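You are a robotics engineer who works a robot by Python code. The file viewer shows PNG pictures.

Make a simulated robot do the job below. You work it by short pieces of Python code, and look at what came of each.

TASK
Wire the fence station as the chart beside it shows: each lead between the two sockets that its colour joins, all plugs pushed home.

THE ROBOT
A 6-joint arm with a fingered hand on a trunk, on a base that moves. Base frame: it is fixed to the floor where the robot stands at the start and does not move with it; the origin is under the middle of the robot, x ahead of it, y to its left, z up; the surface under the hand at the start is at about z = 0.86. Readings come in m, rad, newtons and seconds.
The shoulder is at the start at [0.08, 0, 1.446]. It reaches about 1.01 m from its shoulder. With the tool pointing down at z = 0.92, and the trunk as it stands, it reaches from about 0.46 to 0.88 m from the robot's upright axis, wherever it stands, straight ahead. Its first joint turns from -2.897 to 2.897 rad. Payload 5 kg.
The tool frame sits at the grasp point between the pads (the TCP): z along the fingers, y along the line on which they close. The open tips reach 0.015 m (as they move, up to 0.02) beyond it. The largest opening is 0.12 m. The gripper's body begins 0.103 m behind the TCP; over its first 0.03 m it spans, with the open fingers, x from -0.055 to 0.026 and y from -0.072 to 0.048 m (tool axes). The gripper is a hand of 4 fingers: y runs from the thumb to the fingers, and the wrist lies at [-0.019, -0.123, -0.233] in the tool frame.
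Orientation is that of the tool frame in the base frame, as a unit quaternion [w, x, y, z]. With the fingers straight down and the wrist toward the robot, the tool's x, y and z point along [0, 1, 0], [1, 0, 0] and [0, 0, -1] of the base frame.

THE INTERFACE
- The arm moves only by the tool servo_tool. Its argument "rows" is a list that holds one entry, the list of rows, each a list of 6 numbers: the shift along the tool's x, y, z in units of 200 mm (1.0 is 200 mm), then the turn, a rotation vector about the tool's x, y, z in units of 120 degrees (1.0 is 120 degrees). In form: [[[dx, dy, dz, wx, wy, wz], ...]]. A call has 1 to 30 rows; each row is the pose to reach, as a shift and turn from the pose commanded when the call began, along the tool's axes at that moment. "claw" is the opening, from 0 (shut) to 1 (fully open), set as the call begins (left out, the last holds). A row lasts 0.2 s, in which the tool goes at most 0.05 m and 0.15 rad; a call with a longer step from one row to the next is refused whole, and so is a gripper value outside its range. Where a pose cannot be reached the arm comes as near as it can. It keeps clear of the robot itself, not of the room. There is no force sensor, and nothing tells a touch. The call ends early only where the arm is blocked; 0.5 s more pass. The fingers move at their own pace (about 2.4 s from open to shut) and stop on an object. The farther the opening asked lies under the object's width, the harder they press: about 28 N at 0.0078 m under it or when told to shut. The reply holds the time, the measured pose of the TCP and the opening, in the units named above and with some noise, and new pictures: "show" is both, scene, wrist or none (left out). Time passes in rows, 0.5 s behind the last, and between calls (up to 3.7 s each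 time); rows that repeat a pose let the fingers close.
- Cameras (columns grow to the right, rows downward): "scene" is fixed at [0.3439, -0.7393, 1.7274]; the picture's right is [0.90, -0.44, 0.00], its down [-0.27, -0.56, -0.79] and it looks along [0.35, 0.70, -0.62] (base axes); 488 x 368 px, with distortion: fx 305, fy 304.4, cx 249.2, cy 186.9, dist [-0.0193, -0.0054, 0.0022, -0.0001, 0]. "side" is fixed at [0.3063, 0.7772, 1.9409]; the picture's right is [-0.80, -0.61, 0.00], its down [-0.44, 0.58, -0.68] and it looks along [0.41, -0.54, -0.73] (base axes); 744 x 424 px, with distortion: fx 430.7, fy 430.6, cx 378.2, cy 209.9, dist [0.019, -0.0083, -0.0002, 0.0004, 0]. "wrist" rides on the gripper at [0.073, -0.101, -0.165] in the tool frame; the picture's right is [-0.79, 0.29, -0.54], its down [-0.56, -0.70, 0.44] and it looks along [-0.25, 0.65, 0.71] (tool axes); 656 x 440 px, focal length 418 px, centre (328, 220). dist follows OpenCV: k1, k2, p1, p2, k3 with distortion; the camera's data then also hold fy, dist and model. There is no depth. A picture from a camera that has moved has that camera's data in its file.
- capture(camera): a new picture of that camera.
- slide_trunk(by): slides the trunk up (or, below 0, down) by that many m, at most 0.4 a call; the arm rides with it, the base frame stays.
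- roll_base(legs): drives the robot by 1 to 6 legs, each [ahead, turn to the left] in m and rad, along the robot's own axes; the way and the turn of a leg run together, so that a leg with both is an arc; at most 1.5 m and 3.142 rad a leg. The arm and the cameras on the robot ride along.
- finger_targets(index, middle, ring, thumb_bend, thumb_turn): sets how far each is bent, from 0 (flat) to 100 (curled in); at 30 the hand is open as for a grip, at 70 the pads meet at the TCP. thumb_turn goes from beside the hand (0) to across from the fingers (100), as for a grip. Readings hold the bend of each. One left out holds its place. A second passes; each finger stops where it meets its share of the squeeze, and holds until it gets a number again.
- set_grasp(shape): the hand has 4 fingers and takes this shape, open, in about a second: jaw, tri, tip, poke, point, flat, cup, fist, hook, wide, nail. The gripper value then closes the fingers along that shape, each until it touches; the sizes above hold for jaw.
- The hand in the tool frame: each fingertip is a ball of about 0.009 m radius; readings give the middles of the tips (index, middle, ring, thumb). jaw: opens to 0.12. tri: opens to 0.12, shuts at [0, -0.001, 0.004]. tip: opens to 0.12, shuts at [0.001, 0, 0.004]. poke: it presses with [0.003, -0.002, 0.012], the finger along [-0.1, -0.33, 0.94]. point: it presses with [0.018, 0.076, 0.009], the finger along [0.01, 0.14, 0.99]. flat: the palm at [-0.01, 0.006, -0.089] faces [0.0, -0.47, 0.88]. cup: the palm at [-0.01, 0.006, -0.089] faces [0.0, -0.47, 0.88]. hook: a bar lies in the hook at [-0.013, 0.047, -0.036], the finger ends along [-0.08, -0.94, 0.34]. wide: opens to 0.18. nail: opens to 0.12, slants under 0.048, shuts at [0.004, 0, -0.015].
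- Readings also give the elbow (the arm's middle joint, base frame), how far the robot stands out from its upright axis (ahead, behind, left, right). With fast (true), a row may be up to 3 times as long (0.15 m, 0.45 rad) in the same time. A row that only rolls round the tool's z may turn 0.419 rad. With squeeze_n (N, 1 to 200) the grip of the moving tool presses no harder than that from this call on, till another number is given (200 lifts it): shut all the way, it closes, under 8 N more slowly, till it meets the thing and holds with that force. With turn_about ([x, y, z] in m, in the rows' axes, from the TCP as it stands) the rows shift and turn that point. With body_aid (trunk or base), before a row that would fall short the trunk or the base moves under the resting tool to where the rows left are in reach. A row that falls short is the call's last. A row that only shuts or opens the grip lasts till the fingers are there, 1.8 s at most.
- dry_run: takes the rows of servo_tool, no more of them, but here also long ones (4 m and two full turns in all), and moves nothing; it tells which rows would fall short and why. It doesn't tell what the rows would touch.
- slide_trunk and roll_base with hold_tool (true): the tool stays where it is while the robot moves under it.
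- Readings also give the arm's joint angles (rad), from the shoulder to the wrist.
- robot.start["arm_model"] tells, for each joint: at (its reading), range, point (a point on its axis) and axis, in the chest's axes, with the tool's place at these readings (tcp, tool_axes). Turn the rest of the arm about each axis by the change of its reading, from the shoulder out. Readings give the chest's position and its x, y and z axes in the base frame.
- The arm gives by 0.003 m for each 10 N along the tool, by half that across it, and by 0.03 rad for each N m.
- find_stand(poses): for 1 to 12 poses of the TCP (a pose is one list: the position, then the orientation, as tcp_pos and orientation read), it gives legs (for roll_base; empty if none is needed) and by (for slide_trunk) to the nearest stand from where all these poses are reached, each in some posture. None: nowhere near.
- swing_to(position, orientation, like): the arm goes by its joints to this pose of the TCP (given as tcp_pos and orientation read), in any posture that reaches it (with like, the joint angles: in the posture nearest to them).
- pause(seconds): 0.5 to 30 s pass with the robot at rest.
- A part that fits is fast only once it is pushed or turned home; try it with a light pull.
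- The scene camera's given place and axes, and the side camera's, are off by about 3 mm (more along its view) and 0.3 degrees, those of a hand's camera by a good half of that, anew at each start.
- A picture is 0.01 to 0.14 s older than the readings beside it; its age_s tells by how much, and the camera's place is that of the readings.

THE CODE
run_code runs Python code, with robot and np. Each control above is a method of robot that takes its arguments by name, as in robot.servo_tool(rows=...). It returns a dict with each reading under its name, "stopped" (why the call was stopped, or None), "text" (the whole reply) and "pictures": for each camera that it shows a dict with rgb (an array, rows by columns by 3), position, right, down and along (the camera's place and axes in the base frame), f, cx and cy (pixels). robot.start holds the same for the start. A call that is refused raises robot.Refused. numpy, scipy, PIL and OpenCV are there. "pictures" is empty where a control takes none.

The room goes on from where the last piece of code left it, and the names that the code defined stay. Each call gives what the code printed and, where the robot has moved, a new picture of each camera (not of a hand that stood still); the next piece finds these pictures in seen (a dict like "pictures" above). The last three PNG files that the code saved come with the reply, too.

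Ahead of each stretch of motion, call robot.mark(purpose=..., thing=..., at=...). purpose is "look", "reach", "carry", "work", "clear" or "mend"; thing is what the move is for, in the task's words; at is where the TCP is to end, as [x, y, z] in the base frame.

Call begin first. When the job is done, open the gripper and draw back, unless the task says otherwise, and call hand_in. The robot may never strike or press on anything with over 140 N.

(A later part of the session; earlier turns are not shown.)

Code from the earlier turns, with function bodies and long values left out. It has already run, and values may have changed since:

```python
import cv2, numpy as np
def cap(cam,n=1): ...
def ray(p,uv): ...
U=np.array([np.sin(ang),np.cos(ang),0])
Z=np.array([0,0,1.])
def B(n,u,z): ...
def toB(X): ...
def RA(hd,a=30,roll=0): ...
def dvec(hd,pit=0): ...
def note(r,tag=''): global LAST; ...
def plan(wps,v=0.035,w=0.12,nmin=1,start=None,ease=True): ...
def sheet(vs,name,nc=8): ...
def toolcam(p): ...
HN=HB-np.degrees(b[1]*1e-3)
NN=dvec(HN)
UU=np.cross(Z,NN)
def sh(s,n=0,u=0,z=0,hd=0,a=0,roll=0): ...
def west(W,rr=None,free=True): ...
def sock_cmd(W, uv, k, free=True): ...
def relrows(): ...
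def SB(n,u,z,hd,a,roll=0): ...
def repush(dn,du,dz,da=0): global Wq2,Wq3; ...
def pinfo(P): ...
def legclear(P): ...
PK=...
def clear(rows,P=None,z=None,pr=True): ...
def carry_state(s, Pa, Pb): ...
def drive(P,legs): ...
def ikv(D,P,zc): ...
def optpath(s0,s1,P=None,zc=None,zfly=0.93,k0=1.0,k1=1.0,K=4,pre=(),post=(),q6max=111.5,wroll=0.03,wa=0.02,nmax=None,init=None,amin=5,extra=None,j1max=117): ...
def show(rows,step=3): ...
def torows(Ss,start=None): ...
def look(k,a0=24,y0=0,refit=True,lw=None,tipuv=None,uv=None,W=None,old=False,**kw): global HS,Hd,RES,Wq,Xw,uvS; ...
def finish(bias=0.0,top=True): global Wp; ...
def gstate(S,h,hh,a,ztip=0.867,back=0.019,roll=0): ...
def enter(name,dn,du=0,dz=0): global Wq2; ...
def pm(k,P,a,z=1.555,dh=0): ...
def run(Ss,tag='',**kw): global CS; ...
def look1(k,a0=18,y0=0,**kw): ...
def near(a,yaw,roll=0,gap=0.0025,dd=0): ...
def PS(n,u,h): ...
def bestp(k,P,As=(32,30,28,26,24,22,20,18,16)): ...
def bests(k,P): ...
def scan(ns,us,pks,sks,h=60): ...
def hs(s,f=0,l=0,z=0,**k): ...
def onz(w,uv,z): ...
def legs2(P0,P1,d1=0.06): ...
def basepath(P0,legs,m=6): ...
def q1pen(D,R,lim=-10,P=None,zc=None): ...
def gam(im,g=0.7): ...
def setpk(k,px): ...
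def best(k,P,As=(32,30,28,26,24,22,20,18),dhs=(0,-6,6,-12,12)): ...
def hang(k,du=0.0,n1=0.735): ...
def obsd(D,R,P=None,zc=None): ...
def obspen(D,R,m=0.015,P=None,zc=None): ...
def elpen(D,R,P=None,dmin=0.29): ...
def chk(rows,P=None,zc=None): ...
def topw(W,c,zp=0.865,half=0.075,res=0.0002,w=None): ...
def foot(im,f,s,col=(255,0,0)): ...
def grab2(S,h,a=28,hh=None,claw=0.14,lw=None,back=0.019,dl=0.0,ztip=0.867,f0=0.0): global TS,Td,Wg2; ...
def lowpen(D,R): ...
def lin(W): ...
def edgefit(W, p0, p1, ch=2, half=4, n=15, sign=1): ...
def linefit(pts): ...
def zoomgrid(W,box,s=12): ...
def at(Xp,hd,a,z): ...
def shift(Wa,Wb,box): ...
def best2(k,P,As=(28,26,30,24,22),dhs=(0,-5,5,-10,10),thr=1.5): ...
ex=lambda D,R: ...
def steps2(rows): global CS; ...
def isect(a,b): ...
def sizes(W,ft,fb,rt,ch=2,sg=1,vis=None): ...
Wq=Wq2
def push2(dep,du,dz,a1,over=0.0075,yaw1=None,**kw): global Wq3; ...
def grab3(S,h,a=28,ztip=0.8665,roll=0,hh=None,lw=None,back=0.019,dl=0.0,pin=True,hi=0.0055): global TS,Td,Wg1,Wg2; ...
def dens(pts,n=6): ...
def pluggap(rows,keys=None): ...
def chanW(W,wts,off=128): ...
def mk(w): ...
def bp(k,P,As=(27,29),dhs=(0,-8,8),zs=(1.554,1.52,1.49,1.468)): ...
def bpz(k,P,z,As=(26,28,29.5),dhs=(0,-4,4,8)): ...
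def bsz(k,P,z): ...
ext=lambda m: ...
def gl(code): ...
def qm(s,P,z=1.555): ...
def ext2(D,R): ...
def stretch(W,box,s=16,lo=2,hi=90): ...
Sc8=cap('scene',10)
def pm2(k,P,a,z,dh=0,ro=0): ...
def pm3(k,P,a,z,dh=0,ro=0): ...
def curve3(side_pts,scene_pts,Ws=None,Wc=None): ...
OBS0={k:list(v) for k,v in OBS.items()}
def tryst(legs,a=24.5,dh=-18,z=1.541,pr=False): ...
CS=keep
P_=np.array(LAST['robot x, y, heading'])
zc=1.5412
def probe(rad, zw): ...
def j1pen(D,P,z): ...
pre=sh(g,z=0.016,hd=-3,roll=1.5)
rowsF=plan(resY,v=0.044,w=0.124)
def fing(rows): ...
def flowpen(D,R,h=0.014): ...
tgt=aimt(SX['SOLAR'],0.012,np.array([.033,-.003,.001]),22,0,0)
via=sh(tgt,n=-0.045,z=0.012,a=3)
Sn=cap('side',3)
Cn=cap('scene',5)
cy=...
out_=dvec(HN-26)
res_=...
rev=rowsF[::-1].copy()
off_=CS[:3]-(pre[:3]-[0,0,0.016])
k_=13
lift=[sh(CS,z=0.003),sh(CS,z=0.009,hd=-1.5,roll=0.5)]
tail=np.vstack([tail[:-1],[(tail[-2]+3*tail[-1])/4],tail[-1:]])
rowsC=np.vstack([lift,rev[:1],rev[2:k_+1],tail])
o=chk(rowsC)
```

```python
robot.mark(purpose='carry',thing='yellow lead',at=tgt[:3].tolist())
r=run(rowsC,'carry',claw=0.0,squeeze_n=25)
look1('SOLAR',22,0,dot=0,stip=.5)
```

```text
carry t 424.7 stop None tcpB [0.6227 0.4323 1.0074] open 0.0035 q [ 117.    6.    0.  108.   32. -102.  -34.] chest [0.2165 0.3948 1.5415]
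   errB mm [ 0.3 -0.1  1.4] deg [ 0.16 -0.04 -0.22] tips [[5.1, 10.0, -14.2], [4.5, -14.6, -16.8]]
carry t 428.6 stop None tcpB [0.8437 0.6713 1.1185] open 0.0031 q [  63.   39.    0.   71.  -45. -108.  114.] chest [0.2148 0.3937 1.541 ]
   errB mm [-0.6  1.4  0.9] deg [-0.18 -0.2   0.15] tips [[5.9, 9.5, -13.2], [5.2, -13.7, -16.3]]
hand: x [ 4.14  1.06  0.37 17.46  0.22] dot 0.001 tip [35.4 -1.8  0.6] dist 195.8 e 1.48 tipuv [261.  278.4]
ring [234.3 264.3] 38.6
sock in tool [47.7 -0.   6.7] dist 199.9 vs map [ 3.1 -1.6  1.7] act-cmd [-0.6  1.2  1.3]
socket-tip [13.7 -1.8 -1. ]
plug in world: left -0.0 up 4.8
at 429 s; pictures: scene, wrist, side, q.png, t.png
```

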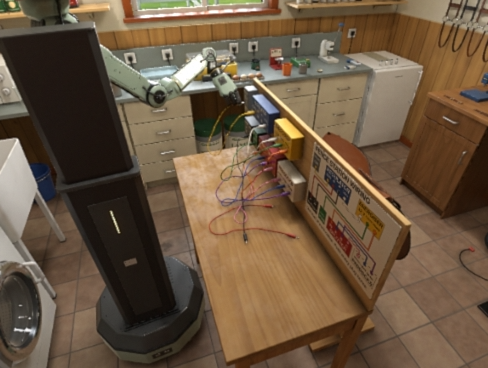

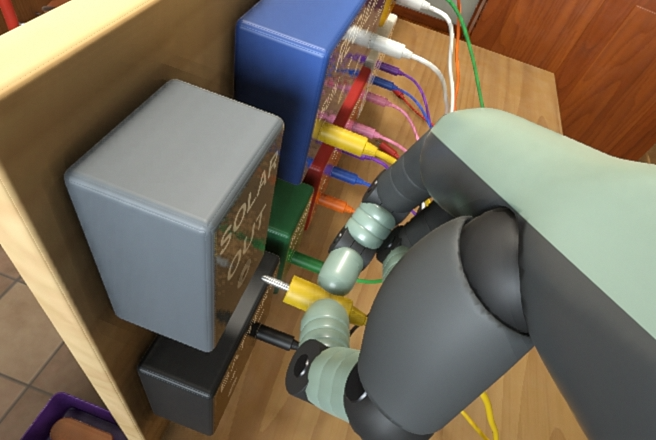

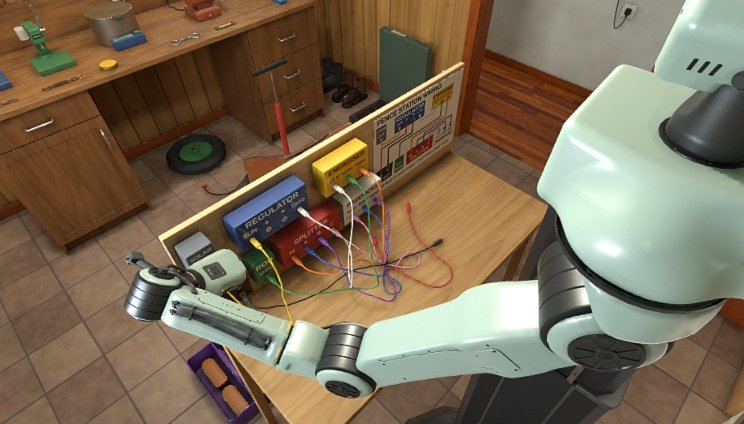

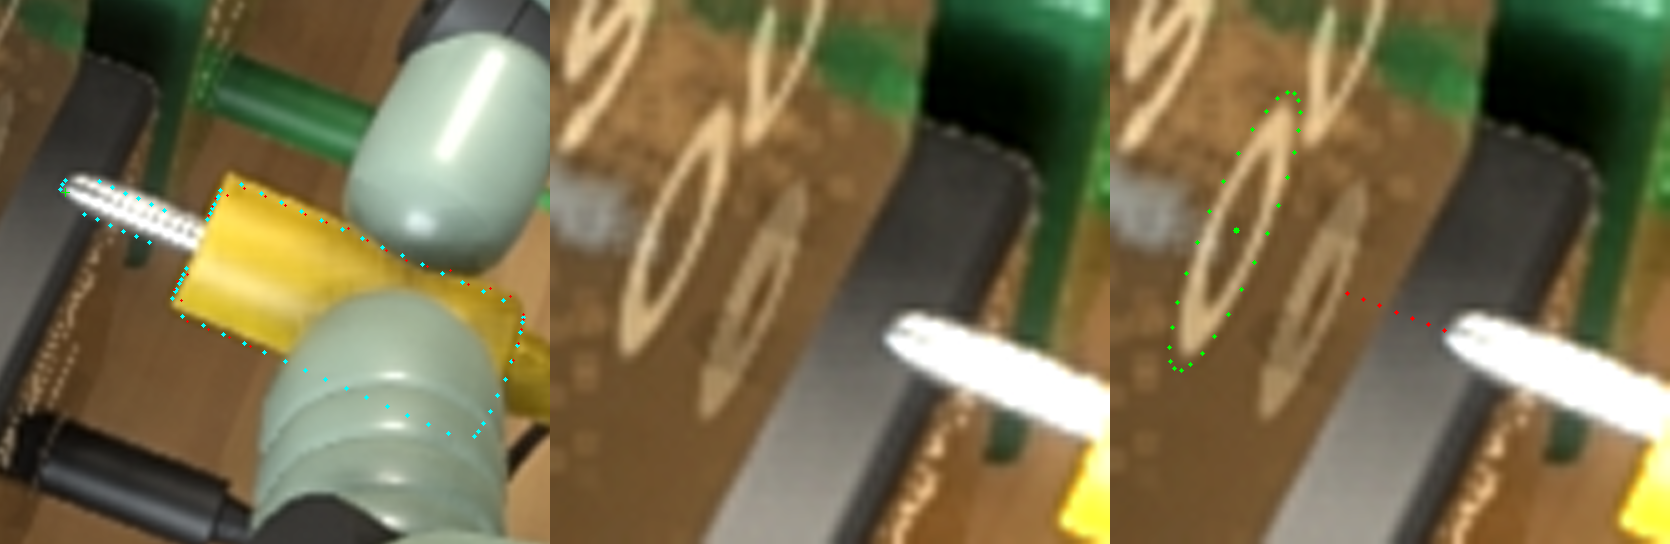

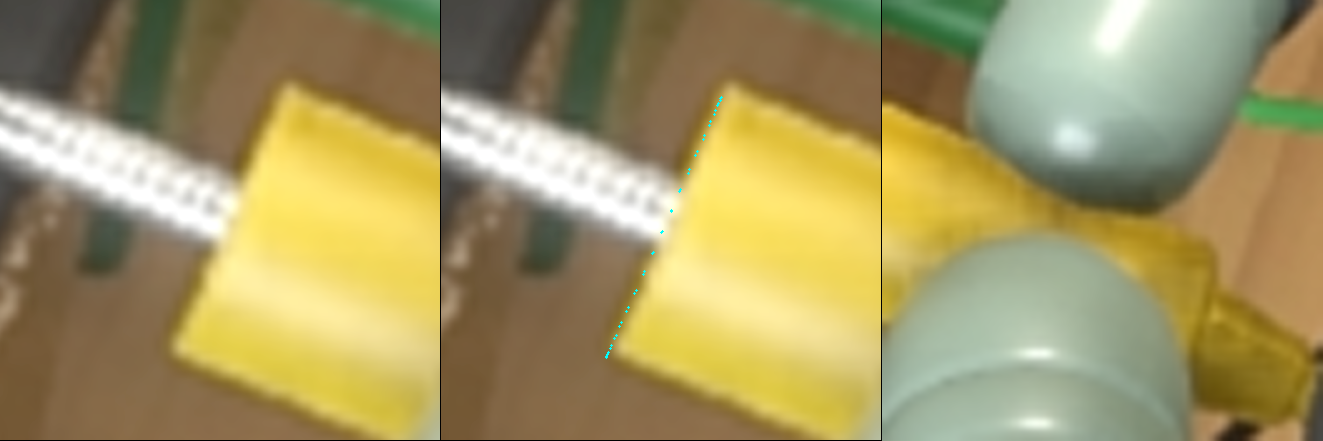

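```python
look('SOLAR',18,0,W=Wq,dot=0,stip=.5,uv=(244.0,273.2))
sockw=west(Wq);sockw=sock_cmd(Wq,uvS,'SOLAR')
near(19.5,0,0,gap=0.0023,dd=0.0009)
look1('SOLAR',18,0,dot=0,stip=.5)
Wz=cap('wrist',6);sheet([zoomgrid(Wz,(240,252,280,304),16)],'g.png')
```

```text
hand: x [ 3.91  1.29  0.64 17.87 -0.33] dot 0.001 tip [35.  -1.9  1. ] dist 196.2 e 1.43 tipuv [261.5 278.5]
sock in tool [41.8 -1.3  6.5] dist 199.9 vs map [-2.5 -0.3 -0.4] act-cmd [-0.6  1.2  1.3]
socket-tip [ 8.3 -0.5 -2.5]
plug in world: left 0.5 up 4.3
sock in tool [41.8 -1.3  6.5] dist 199.9 vs map [-2.5 -0.3 -0.4] act-cmd [-0.6  1.2  1.3]
rows 3 joint margin 6.9(row 2) hand 27 cam 106 wrist 200 | over table hand 302 cam 438 q [  63.   40.    0.   67.  -44. -108.  113.] [  64.   41.    0.   70.  -43. -108.  114.]
near t 433.4 stop None tcpB [0.8513 0.6703 1.1191] open 0.004 q [  64.   41.    0.   67.  -43. -108.  113.] chest [0.2175 0.3945 1.5412]
   errB mm [1.6 0.3 1.7] deg [-0.09 -0.13 -0.03] tips [[5.4, 10.0, -14.9], [3.4, -14.9, -17.1]]
hand: x [ 4.49  1.38  1.44 17.91 -0.51] dot 0.002 tip [35.2 -1.9  2. ] dist 197.0 e 1.91 tipuv [262.9 280. ]
ring [254.9 268. ] 26.7
sock in tool [39.5  0.8  0.9] dist 196.7 vs map [ 0.5 -2.7  1.7] act-cmd [0.5 1.  1.1]
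socket-tip [ 3.7 -2.7  2.4]
plug in world: left 0.4 up 1.5
at 433 s; pictures: scene, wrist, side, q.png, t.png, g.png
```

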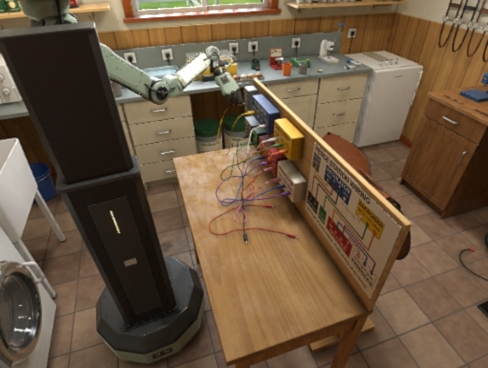

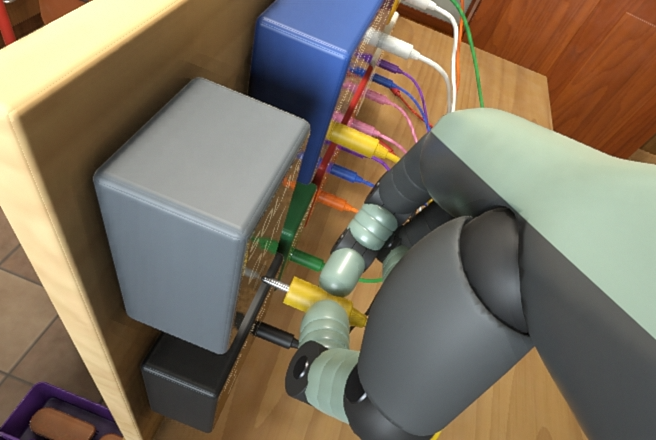

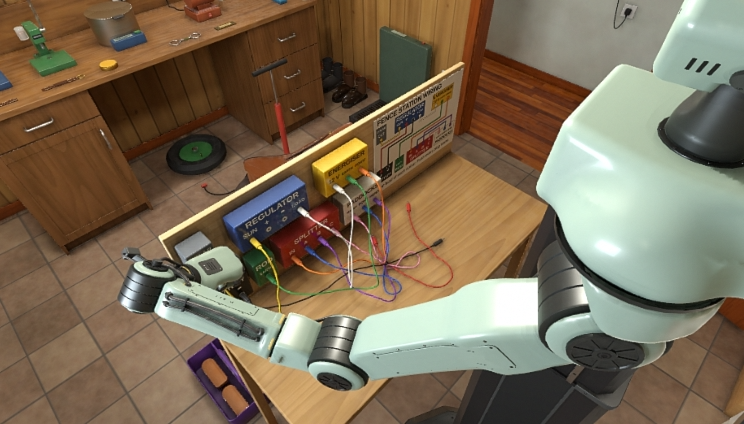

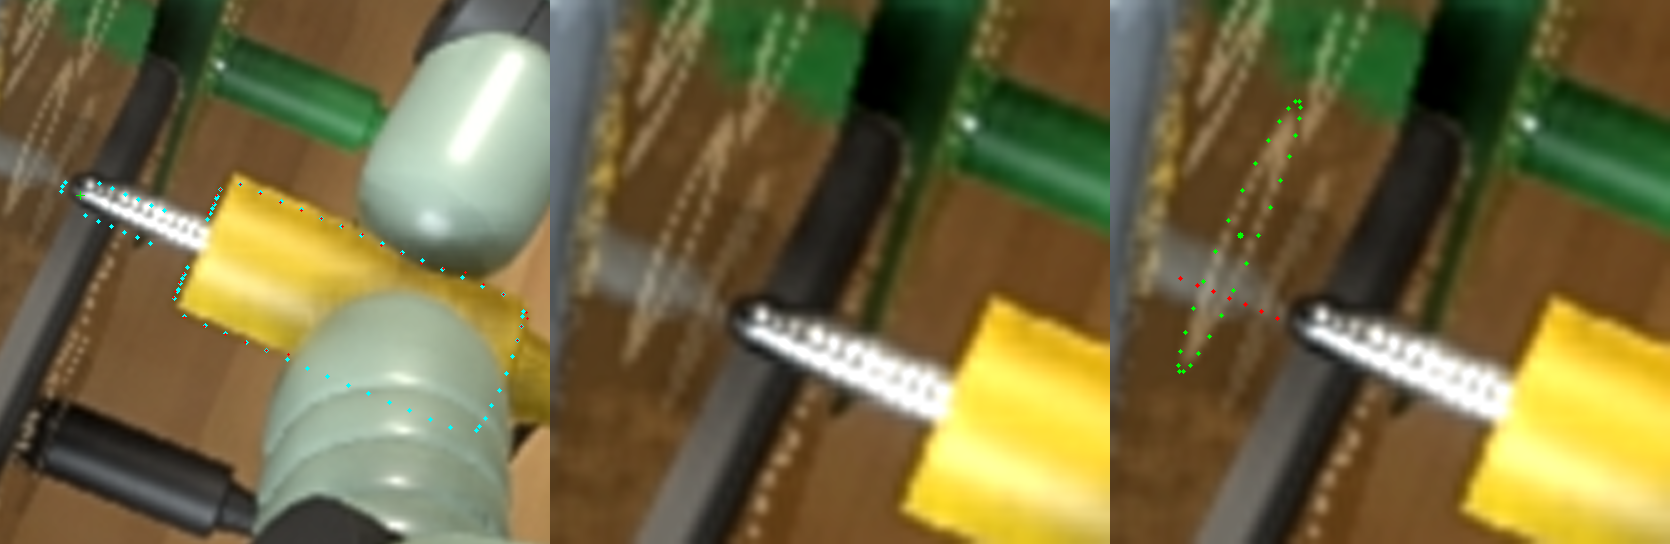

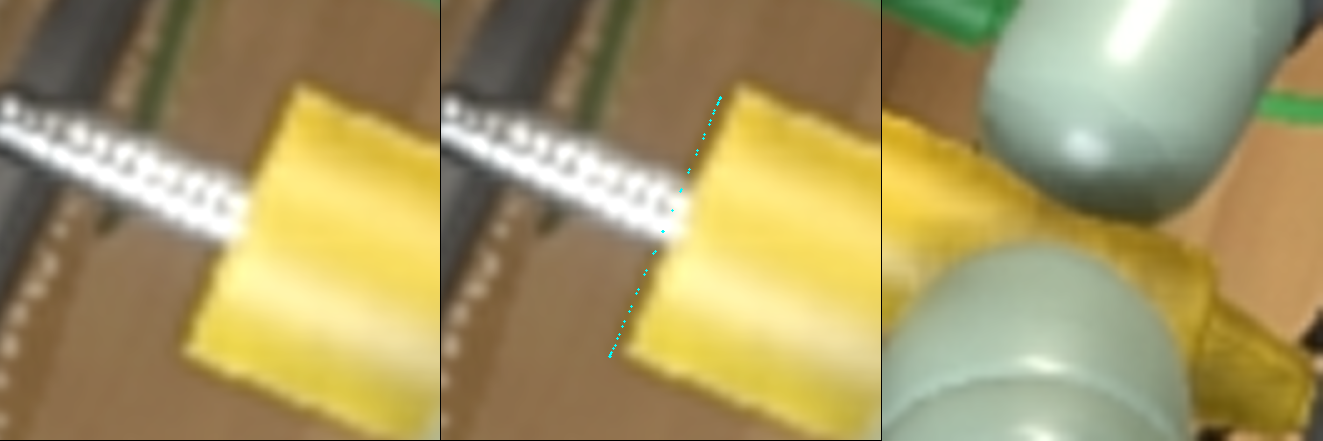

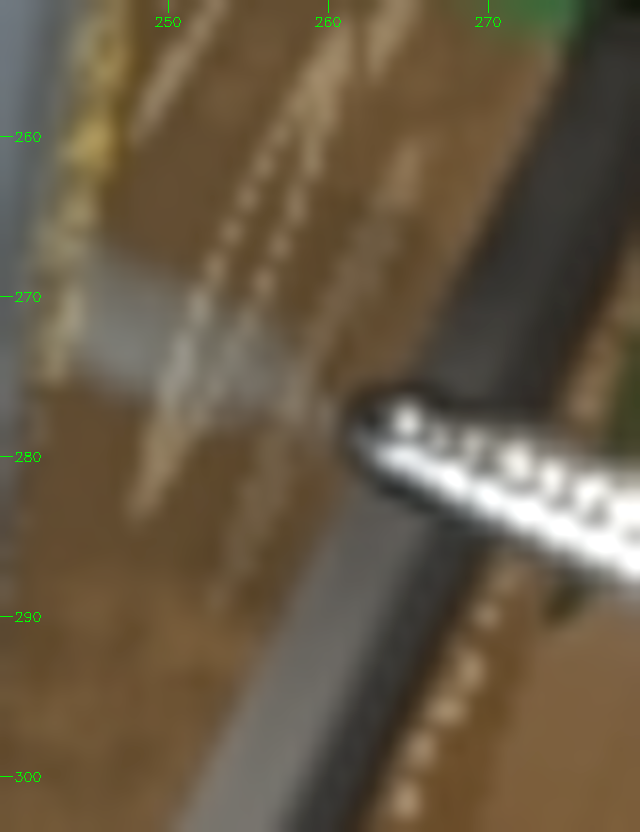

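```python
Wq=Wz
def offs(k,W,uv,tipuv,dist):
    Xw_,Xt,w=sock_cmd(W,np.array(uv,float),k);p=toolcam(W);d=ray(p,tipuv);t=np.array(p['position'])+d*dist*1e-3
    e=w['Rt']@(Xt-t);print('socket-tip',(np.array([e@NN,e@UU,e@Z])*1e3).round(1))
offs('SOLAR',Wz,(259.35,275.2),(260.8,277.7),197.2)
vis=[];sizes(Wz,(293,276),(282,302),(352,301),ch=1,vis=vis);sheet(vis,'t.png')
```

```text
sock in tool [36.  -1.   1.2] dist 196.7 vs map [-2.6 -1.   0.3] act-cmd [0.5 1.  1.1]
socket-tip [ 1.  -0.4  1. ]
len 63.27 (front offs -0.62) width 28.97 slope 21.5 [293.6 275.9] [282.4 302.6] [352.2 298.9]
at 433 s; pictures: t.png
```

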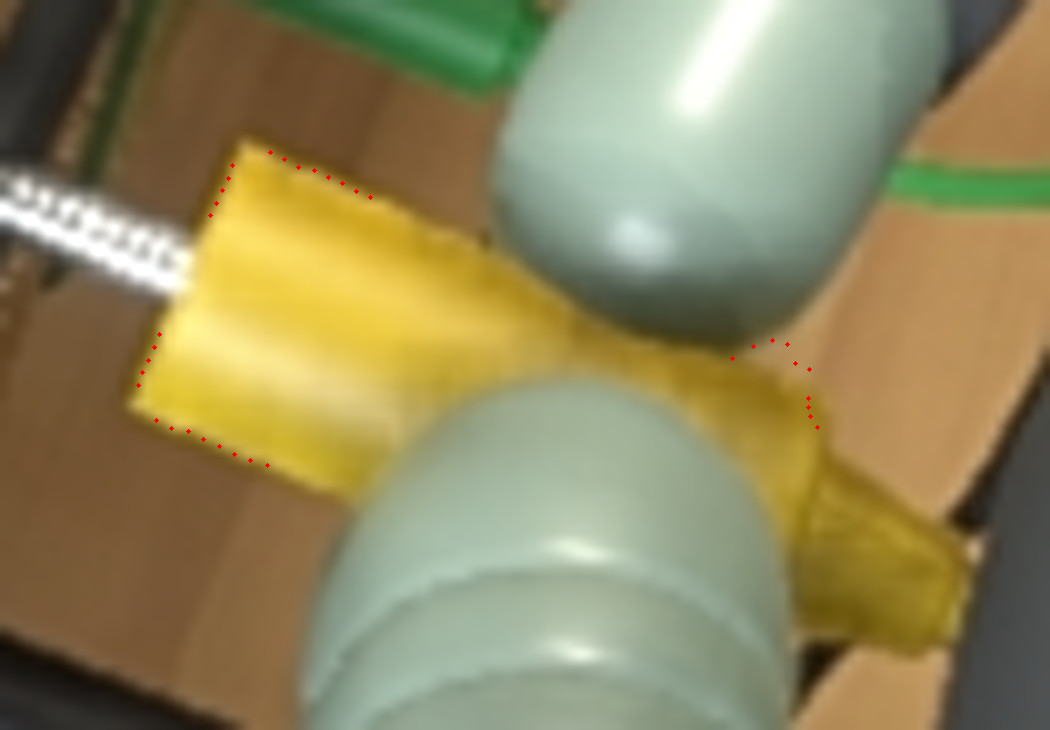

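```python
enter('yellow lead',0.0042,-0.0002,0.0013)
```

```text
enter t 434.5 stop None tcpB [0.8547 0.6692 1.1183] open 0.0044 q [  64.   42.    0.   67.  -43. -108.  113.] chest [0.2172 0.3948 1.5412]
   errB mm [ 0.8 -0.5 -0.4] deg [-0.11 -0.13  0.08] tips [[5.4, 10.0, -14.9], [3.4, -14.9, -17.1]]
act-cmd [-0.  -0.2 -0.2]
at 434 s; pictures: scene, wrist, side, q.png
```

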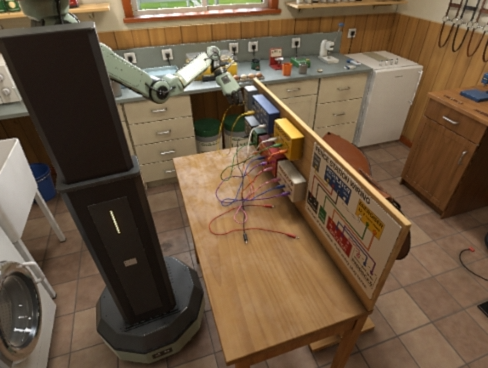

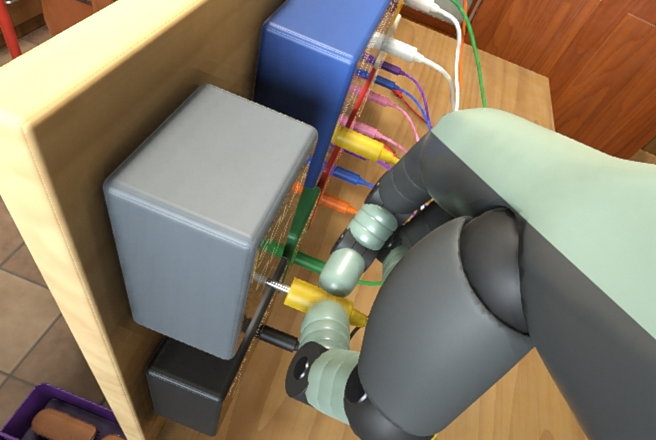

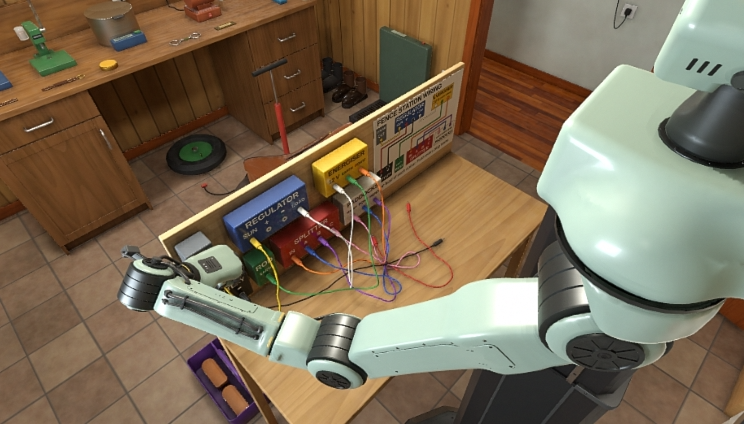

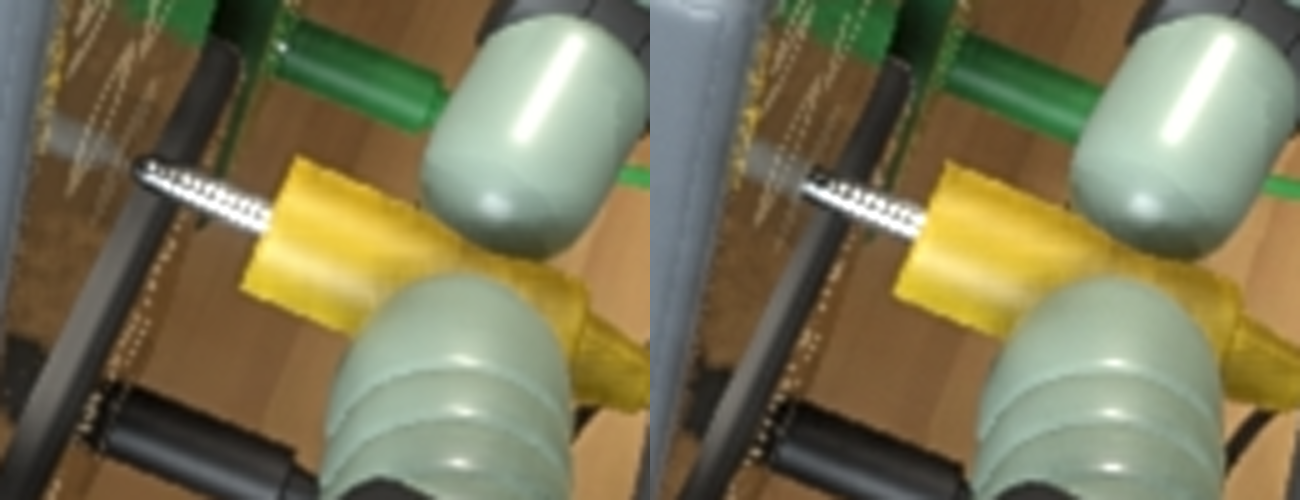

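```python
push2(0.0023,0.0008,0.0005,22.5,over=0.012,claw=0.0,squeeze_n=29)
```

```text
rows 6 joint margin 7.4(row 0) hand 0 cam 97 wrist 187 | over table hand 302 cam 440 q [  64.   42.    0.   63.  -44. -108.  113.] [  65.   43.    0.   67.  -44. -104.  116.]
cam n max 0.883 at [0.8829 0.7704 1.2994]
push t 435.9 stop None tcpB [0.8694 0.6704 1.1198] open 0.0034 q [  65.   43.    0.   63.  -44. -104.  116.] chest [0.2115 0.3948 1.5401]
   errB mm [-8.2 -0.1  0.5] deg [-0.36  0.29 -0.12] tips [[5.2, 10.1, -13.5], [1.4, -14.4, -17.5]]
at 436 s; pictures: scene, wrist, side, q.png
```

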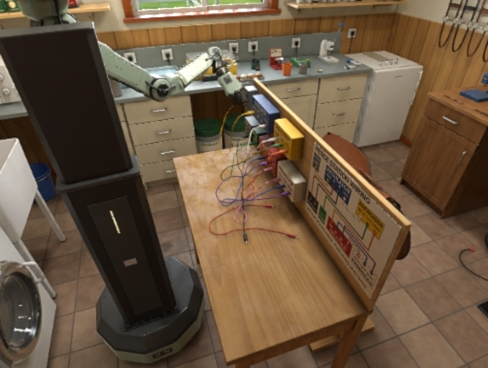

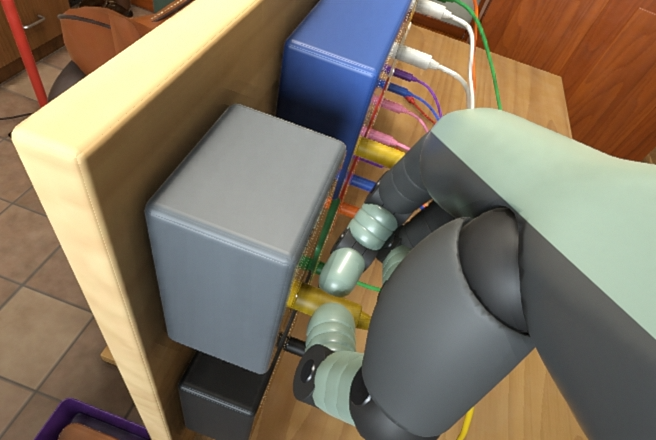

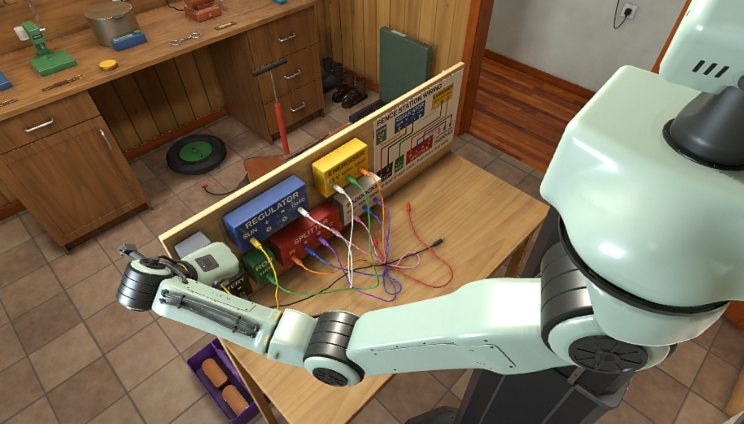

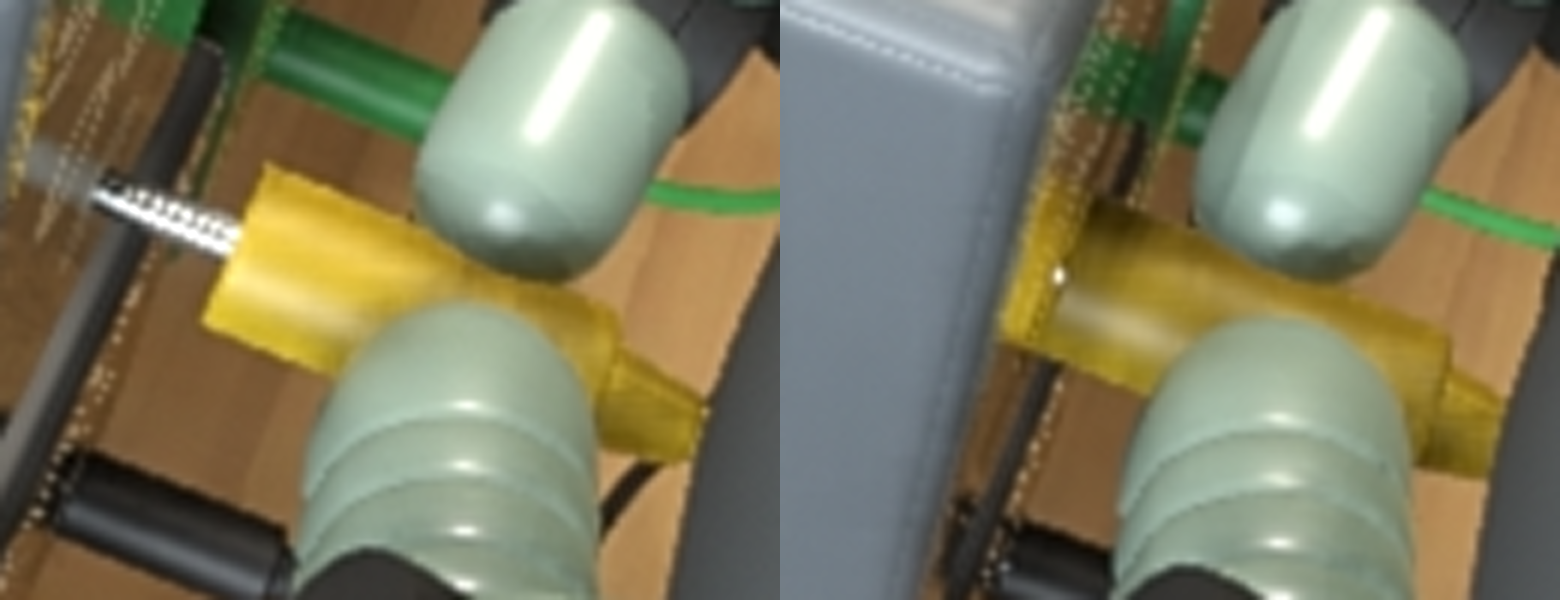

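```python
Wa=cap('wrist',6)
repush(0.0035,0.0003,0.0,da=0.0)
Wz=cap('wrist',6);sheet([zoomgrid(Wa,(275,268,325,318),14),zoomgrid(Wz,(275,268,325,318),14)],'t.png')
```

```text
cam n max 0.886 at [0.8864 0.7707 1.2994]
push t 437.0 stop None tcpB [0.8724 0.6714 1.1196] open 0.004 q [  65.   43.    0.   62.  -44. -104.  116.] chest [0.2111 0.3949 1.5401]
   errB mm [-8.7  0.7  0.3] deg [-0.36  0.29 -0.12] tips [[4.9, 11.2, -14.8], [0.4, -13.8, -16.4]]
at 437 s; pictures: scene, wrist, side, q.png, t.png
```

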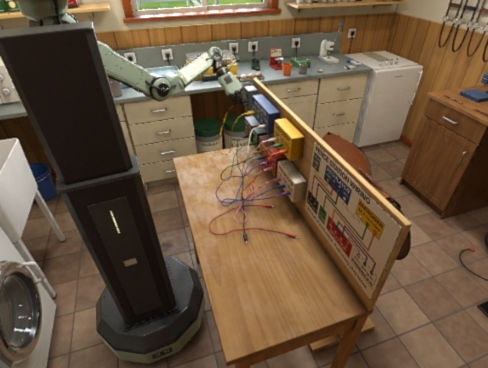

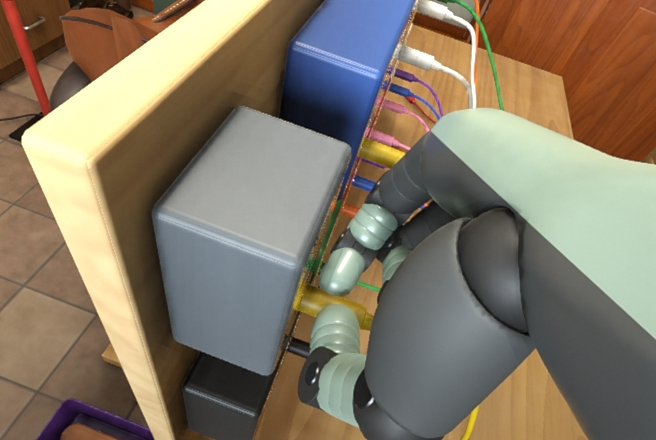

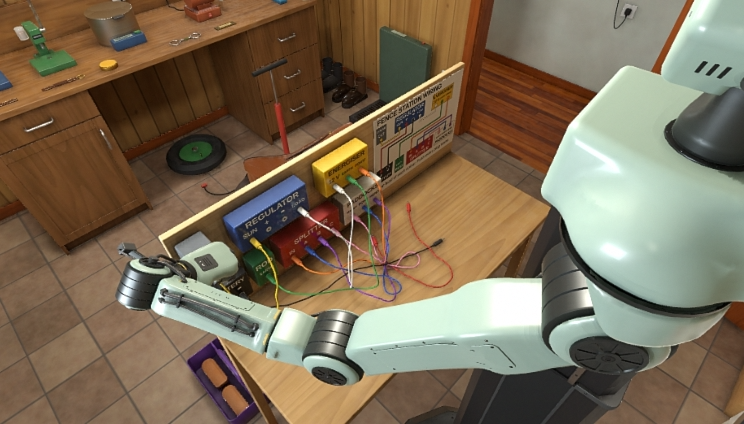

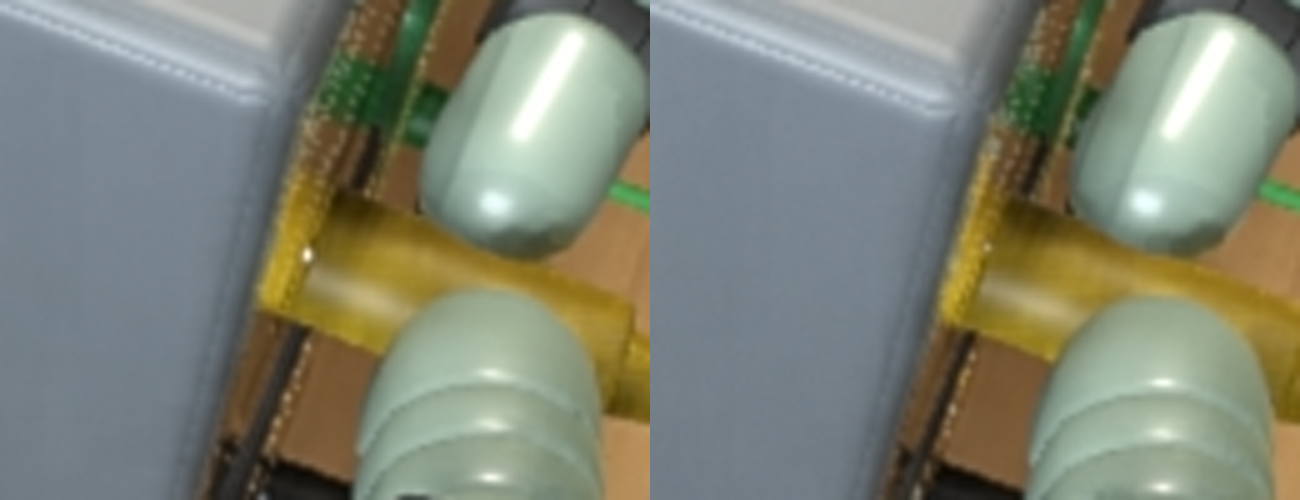

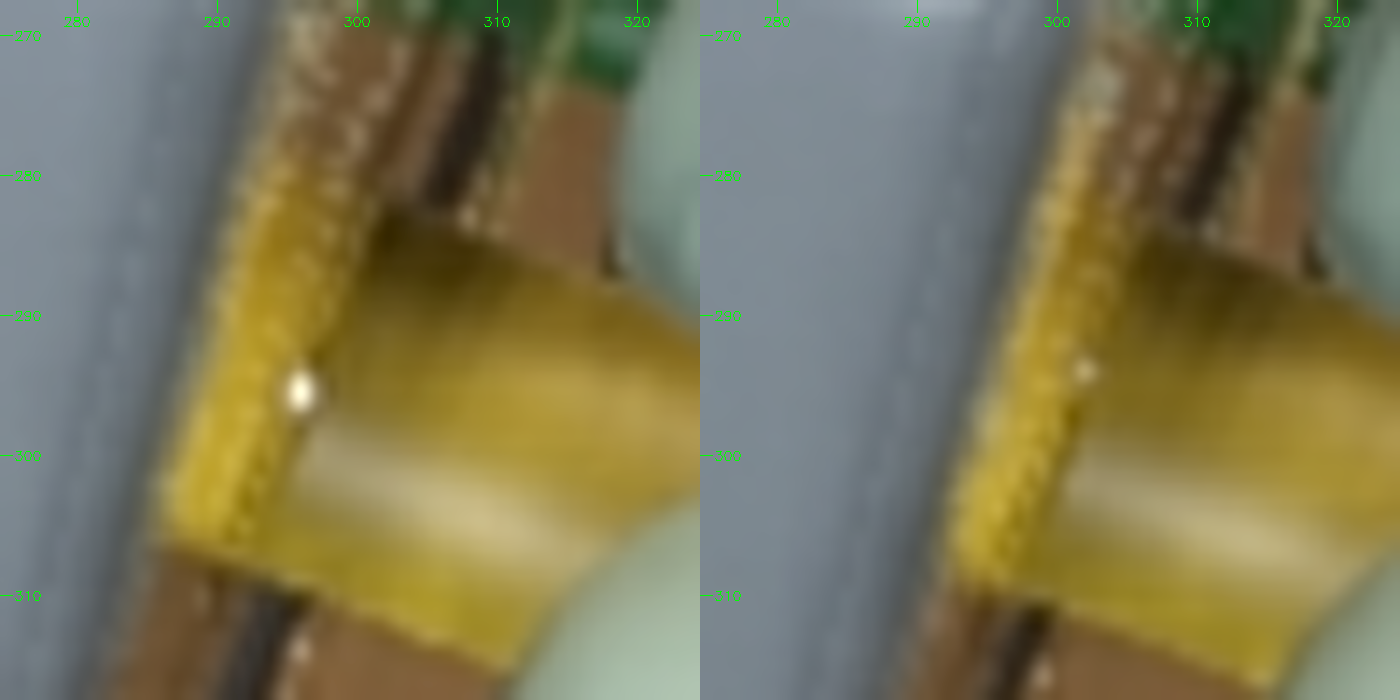

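```python
finish(0.0006)
```

```text
pull t 438.2 stop None tcpB [0.8689 0.67   1.1201] open 0.0047 q [  64.   42.    0.   65.  -44. -105.  115.] chest [0.2165 0.3942 1.5418]
   errB mm [ 1.5 -0.8  0.8] deg [-0.09 -0.06 -0.19] tips [[4.8, 9.1, -15.1], [2.8, -14.9, -16.8]]
at 438 s; pictures: scene, wrist, side, q.png, a.png
```

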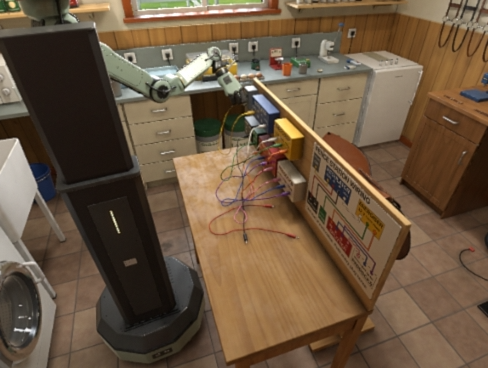

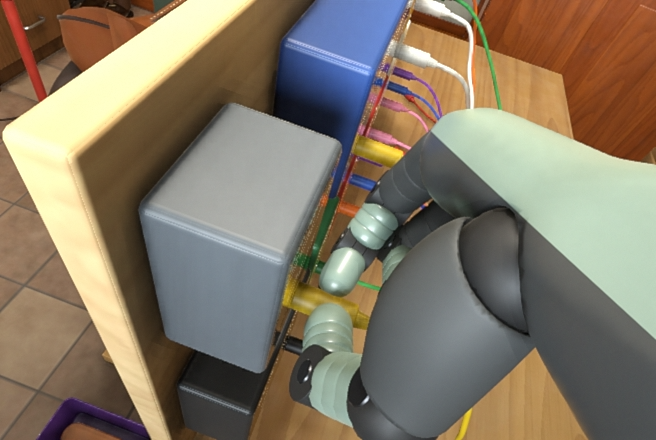

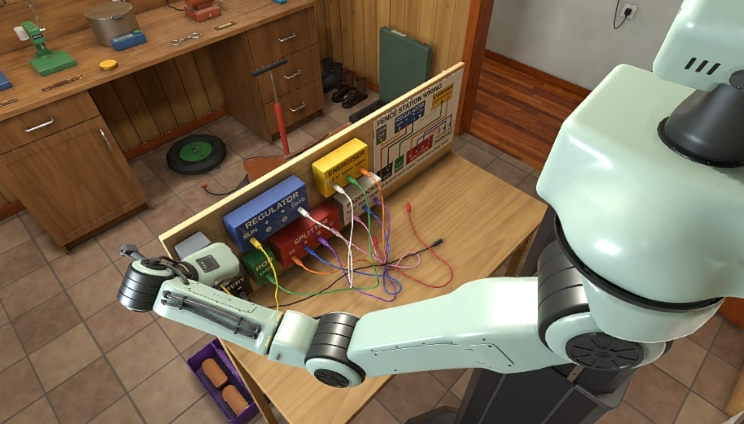

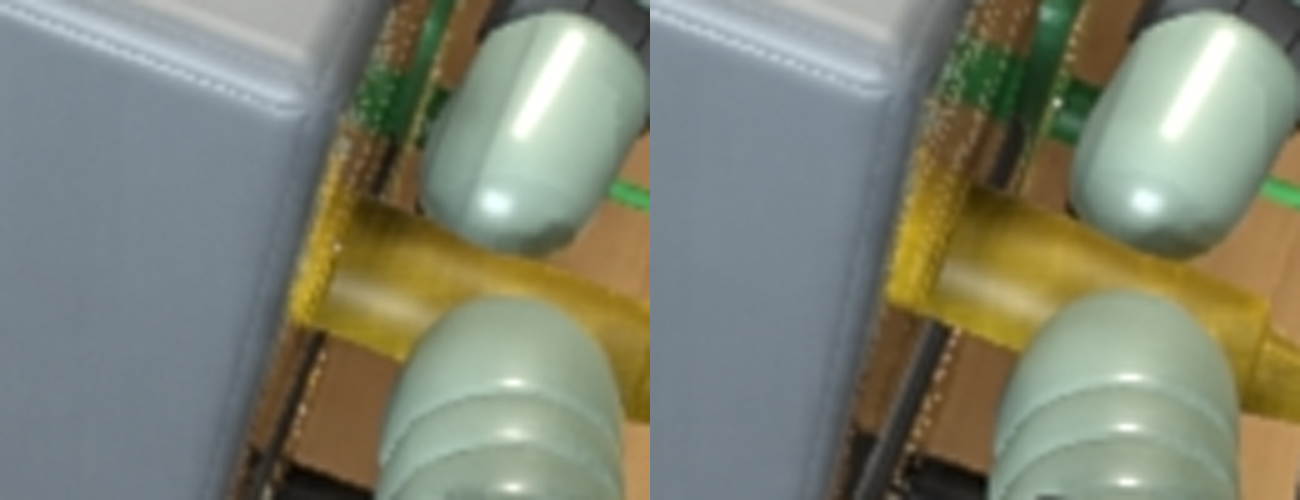

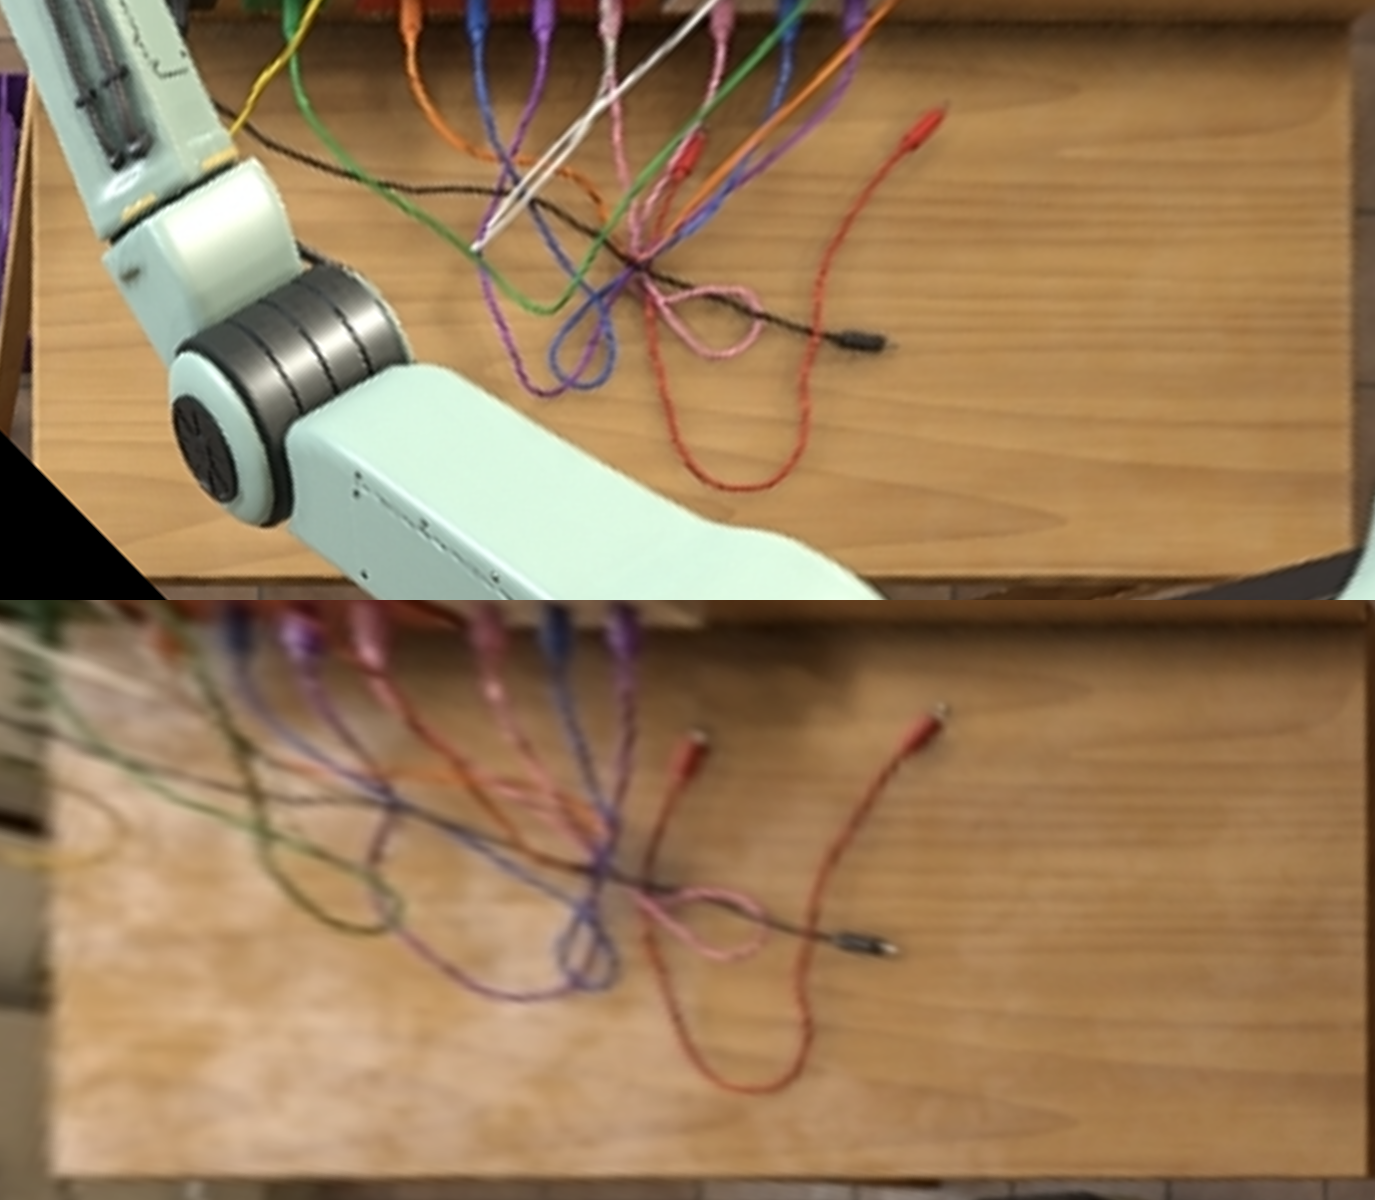

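```python
P_=np.array(LAST['robot x, y, heading'])
setpk('rd2',(939,115,911,143));PK['rd2']=(PK['rd2'][0]+B(0,.005,0),PK['rd2'][1])
OBS0['ye2']=[B(.87,.673,1.129),B(.845,.673,1.129),B(.815,.672,1.117),B(.79,.668,1.09),B(.765,.66,1.04),B(.745,.65,.97),B(.73,.63,.91)]
OBS0['ye']=[B(.87,.553,1.129),B(.845,.555,1.129),B(.816,.558,1.117),B(.79,.565,1.085),B(.775,.58,1.03),B(.76,.60,.96)]
OBS0['hens']=[B(.87,.135,.969),B(.84,.135,.969),B(.81,.145,.955),B(.78,.18,.93),B(.75,.22,.90)]
OBS={k:list(dens(v,3)) for k,v in OBS0.items()}
sR=SB(.70,.64,1.15,HN+0,28);print('sR',qm(sR,P_,1.541))
for legs in([[-0.30,-0.70]],[[-0.26,-0.70]],[[-0.30,-0.60]],[[-0.16,0.1],[-0.14,-0.85]]):
    P=drive(P_,legs);print(legs,pinfo(P),'leg %.2f'%legclear(P),[(z,round(float(pm('rd2',P,27,z,0)))) for z in(1.46,1.43,1.40,1.37,1.34)])
    s=carry_state(sR,P_,P);print('   hand after ride',toB(s[:3]).round(3),(s[3]-HN).round())
    path=[]
    Pa=P_
    for lg in legs:
        for f in np.linspace(0.1,1,10):
            Pf=drive(Pa,[[lg[0]*f,lg[1]*f]]);sf=carry_state(sR,P_,Pf);path.append(round(obsd(sf[None],RA(*sf[3:])[None],Pf,1.541)[0]*1e3))
        Pa=drive(Pa,[lg])
    print('   gaps',path)
```

```text
rd2 [ 0.857 -0.001  0.866] -45
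sR (np.float64(-4.8274736898105175), array([  55.7735,   19.3916,    0.    ,  108.2582,  -54.2534, -119.8275,  106.4294]))
[[-0.3, -0.7]] base n0.137 u0.111 sh n0.184 u0.176 hdrel 54 leg 0.54 [(1.46, -29), (1.43, -14), (1.4, 1), (1.37, 14), (1.34, 12)]
   hand after ride [ 0.665 -0.012  1.15 ] -40.0
   gaps [97, 91, 87, 75, 84, 74, 91, 113, 154, 209]
[[-0.26, -0.7]] base n0.147 u0.149 sh n0.194 u0.214 hdrel 54 leg 0.57 [(1.46, -20), (1.43, -5), (1.4, 10), (1.37, 17), (1.34, 13)]
   hand after ride [0.676 0.026 1.15 ] -40.0
   gaps [97, 89, 90, 75, 85, 77, 80, 100, 130, 177]
[[-0.3, -0.6]] base n0.151 u0.106 sh n0.191 u0.175 hdrel 60 leg 0.53 [(1.46, -23), (1.43, -7), (1.4, 7), (1.37, 15), (1.34, 11)]
   hand after ride [0.689 0.036 1.15 ] -34.0
   gaps [99, 91, 94, 79, 85, 79, 77, 95, 122, 164]
[[-0.16, 0.1], [-0.14, -0.85]] base n0.203 u0.104 sh n0.253 u0.166 hdrel 52 leg 0.50 [(1.46, 19), (1.43, 14), (1.4, 10), (1.37, 7), (1.34, 4)]
   hand after ride [ 0.724 -0.046  1.15 ] -43.0
   gaps [111, 115, 113, 112, 112, 113, 115, 118, 119, 120, 111, 81, 68, 63, 53, 53, 68, 102, 152, 187]
at 438 s; pictures: none, as the robot has not moved
```

```python
legs=[[-0.26,-0.72]];PR=drive(P_,legs);print(pinfo(PR));zr=1.39
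sR=SB(.715,.655,1.125,HN+12,28,2)
rr=relrows();rowsE=np.vstack([rr,plan([SB(.80,.671,1.135,HN+1,25),sR],start=rr[-1],v=0.04,w=0.13)]);o=chk(rowsE);print(steps2(rowsE))
path=[]
for f in np.linspace(0.1,1,12):
    Pf=drive(P_,[[legs[0][0]*f,legs[0][1]*f]]);sf=carry_state(sR,P_,Pf);path.append(round(obsd(sf[None],RA(*sf[3:])[None],Pf,1.541)[0]*1e3))
print(path,toB(sf[:3]).round(3),sf[3]-HN)
sf2=sh(sf,z=zr-1.541);print('after trunk',obsd(sf2[None],RA(*sf2[3:])[None],PR,zr).round(3),toB(sf2[:3]).round(3))
g=gstate(*PK['rd2'],PK['rd2'][1],27);clear([g],PR,zr);print(obsd(g[None],RA(*g[3:])[None],PR,zr).round(3))
for s in[SB(.72,-.06,.93,HN-60,27),SB(.55,-.2,.96,HN-95,27),SB(.40,-.33,.97,HN-120,27),SB(.29,-.40,.97,HN-135,27),SB(.26,-.42,.97,HN-140,27)]:
    q,d,_,_=ikv(s[None],PR,zr);print(q.round(),d.round(3),np.linalg.norm(s[:3]-B(.715,.222,.865)).round(2))
```

```text
base n0.145 u0.150 sh n0.193 u0.214 hdrel 53
rows 8 joint margin 3.9(row 5) hand 12 cam 104 wrist 195 | over table hand 298 cam 440 q [  57.   16.    0.   66.  -47. -111.  102.] [  64.   42.    0.  110.  -44. -105.  115.]
cord gap mm [8, 8, 12, 18, 31, 55, 72, 82]
margins [10, 9, 7, 5, 4, 4, 4, 5] steps [0.037 0.07 ]
[0.0372 0.0702]
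[65, 63, 74, 53, 49, 54, 45, 49, 67, 91, 125, 168] [0.692 0.017 1.125] -29.252961249419272
after trunk [0.11] [0.692 0.017 0.974]
rows 1 joint margin 17.5(row 0) hand 17 cam 9 wrist 40 | over table hand 28 cam 173 q [ 55.  46.   0.  35. -44. -92. 144.] [ 55.  46.   0.  35. -44. -92. 144.]
[-0.033]
[[  64.  -47. -115.  131.]] [0.638] 0.29
[[  85.  -49. -128.  136.]] [0.621] 0.46
[[ 106.  -46. -128.  144.]] [0.663] 0.64
[[ 119.  -41. -123.  152.]] [0.707] 0.76
[[ 123.  -39. -120.  157.]] [0.727] 0.79
at 438 s; pictures: none, as the robot has not moved
```

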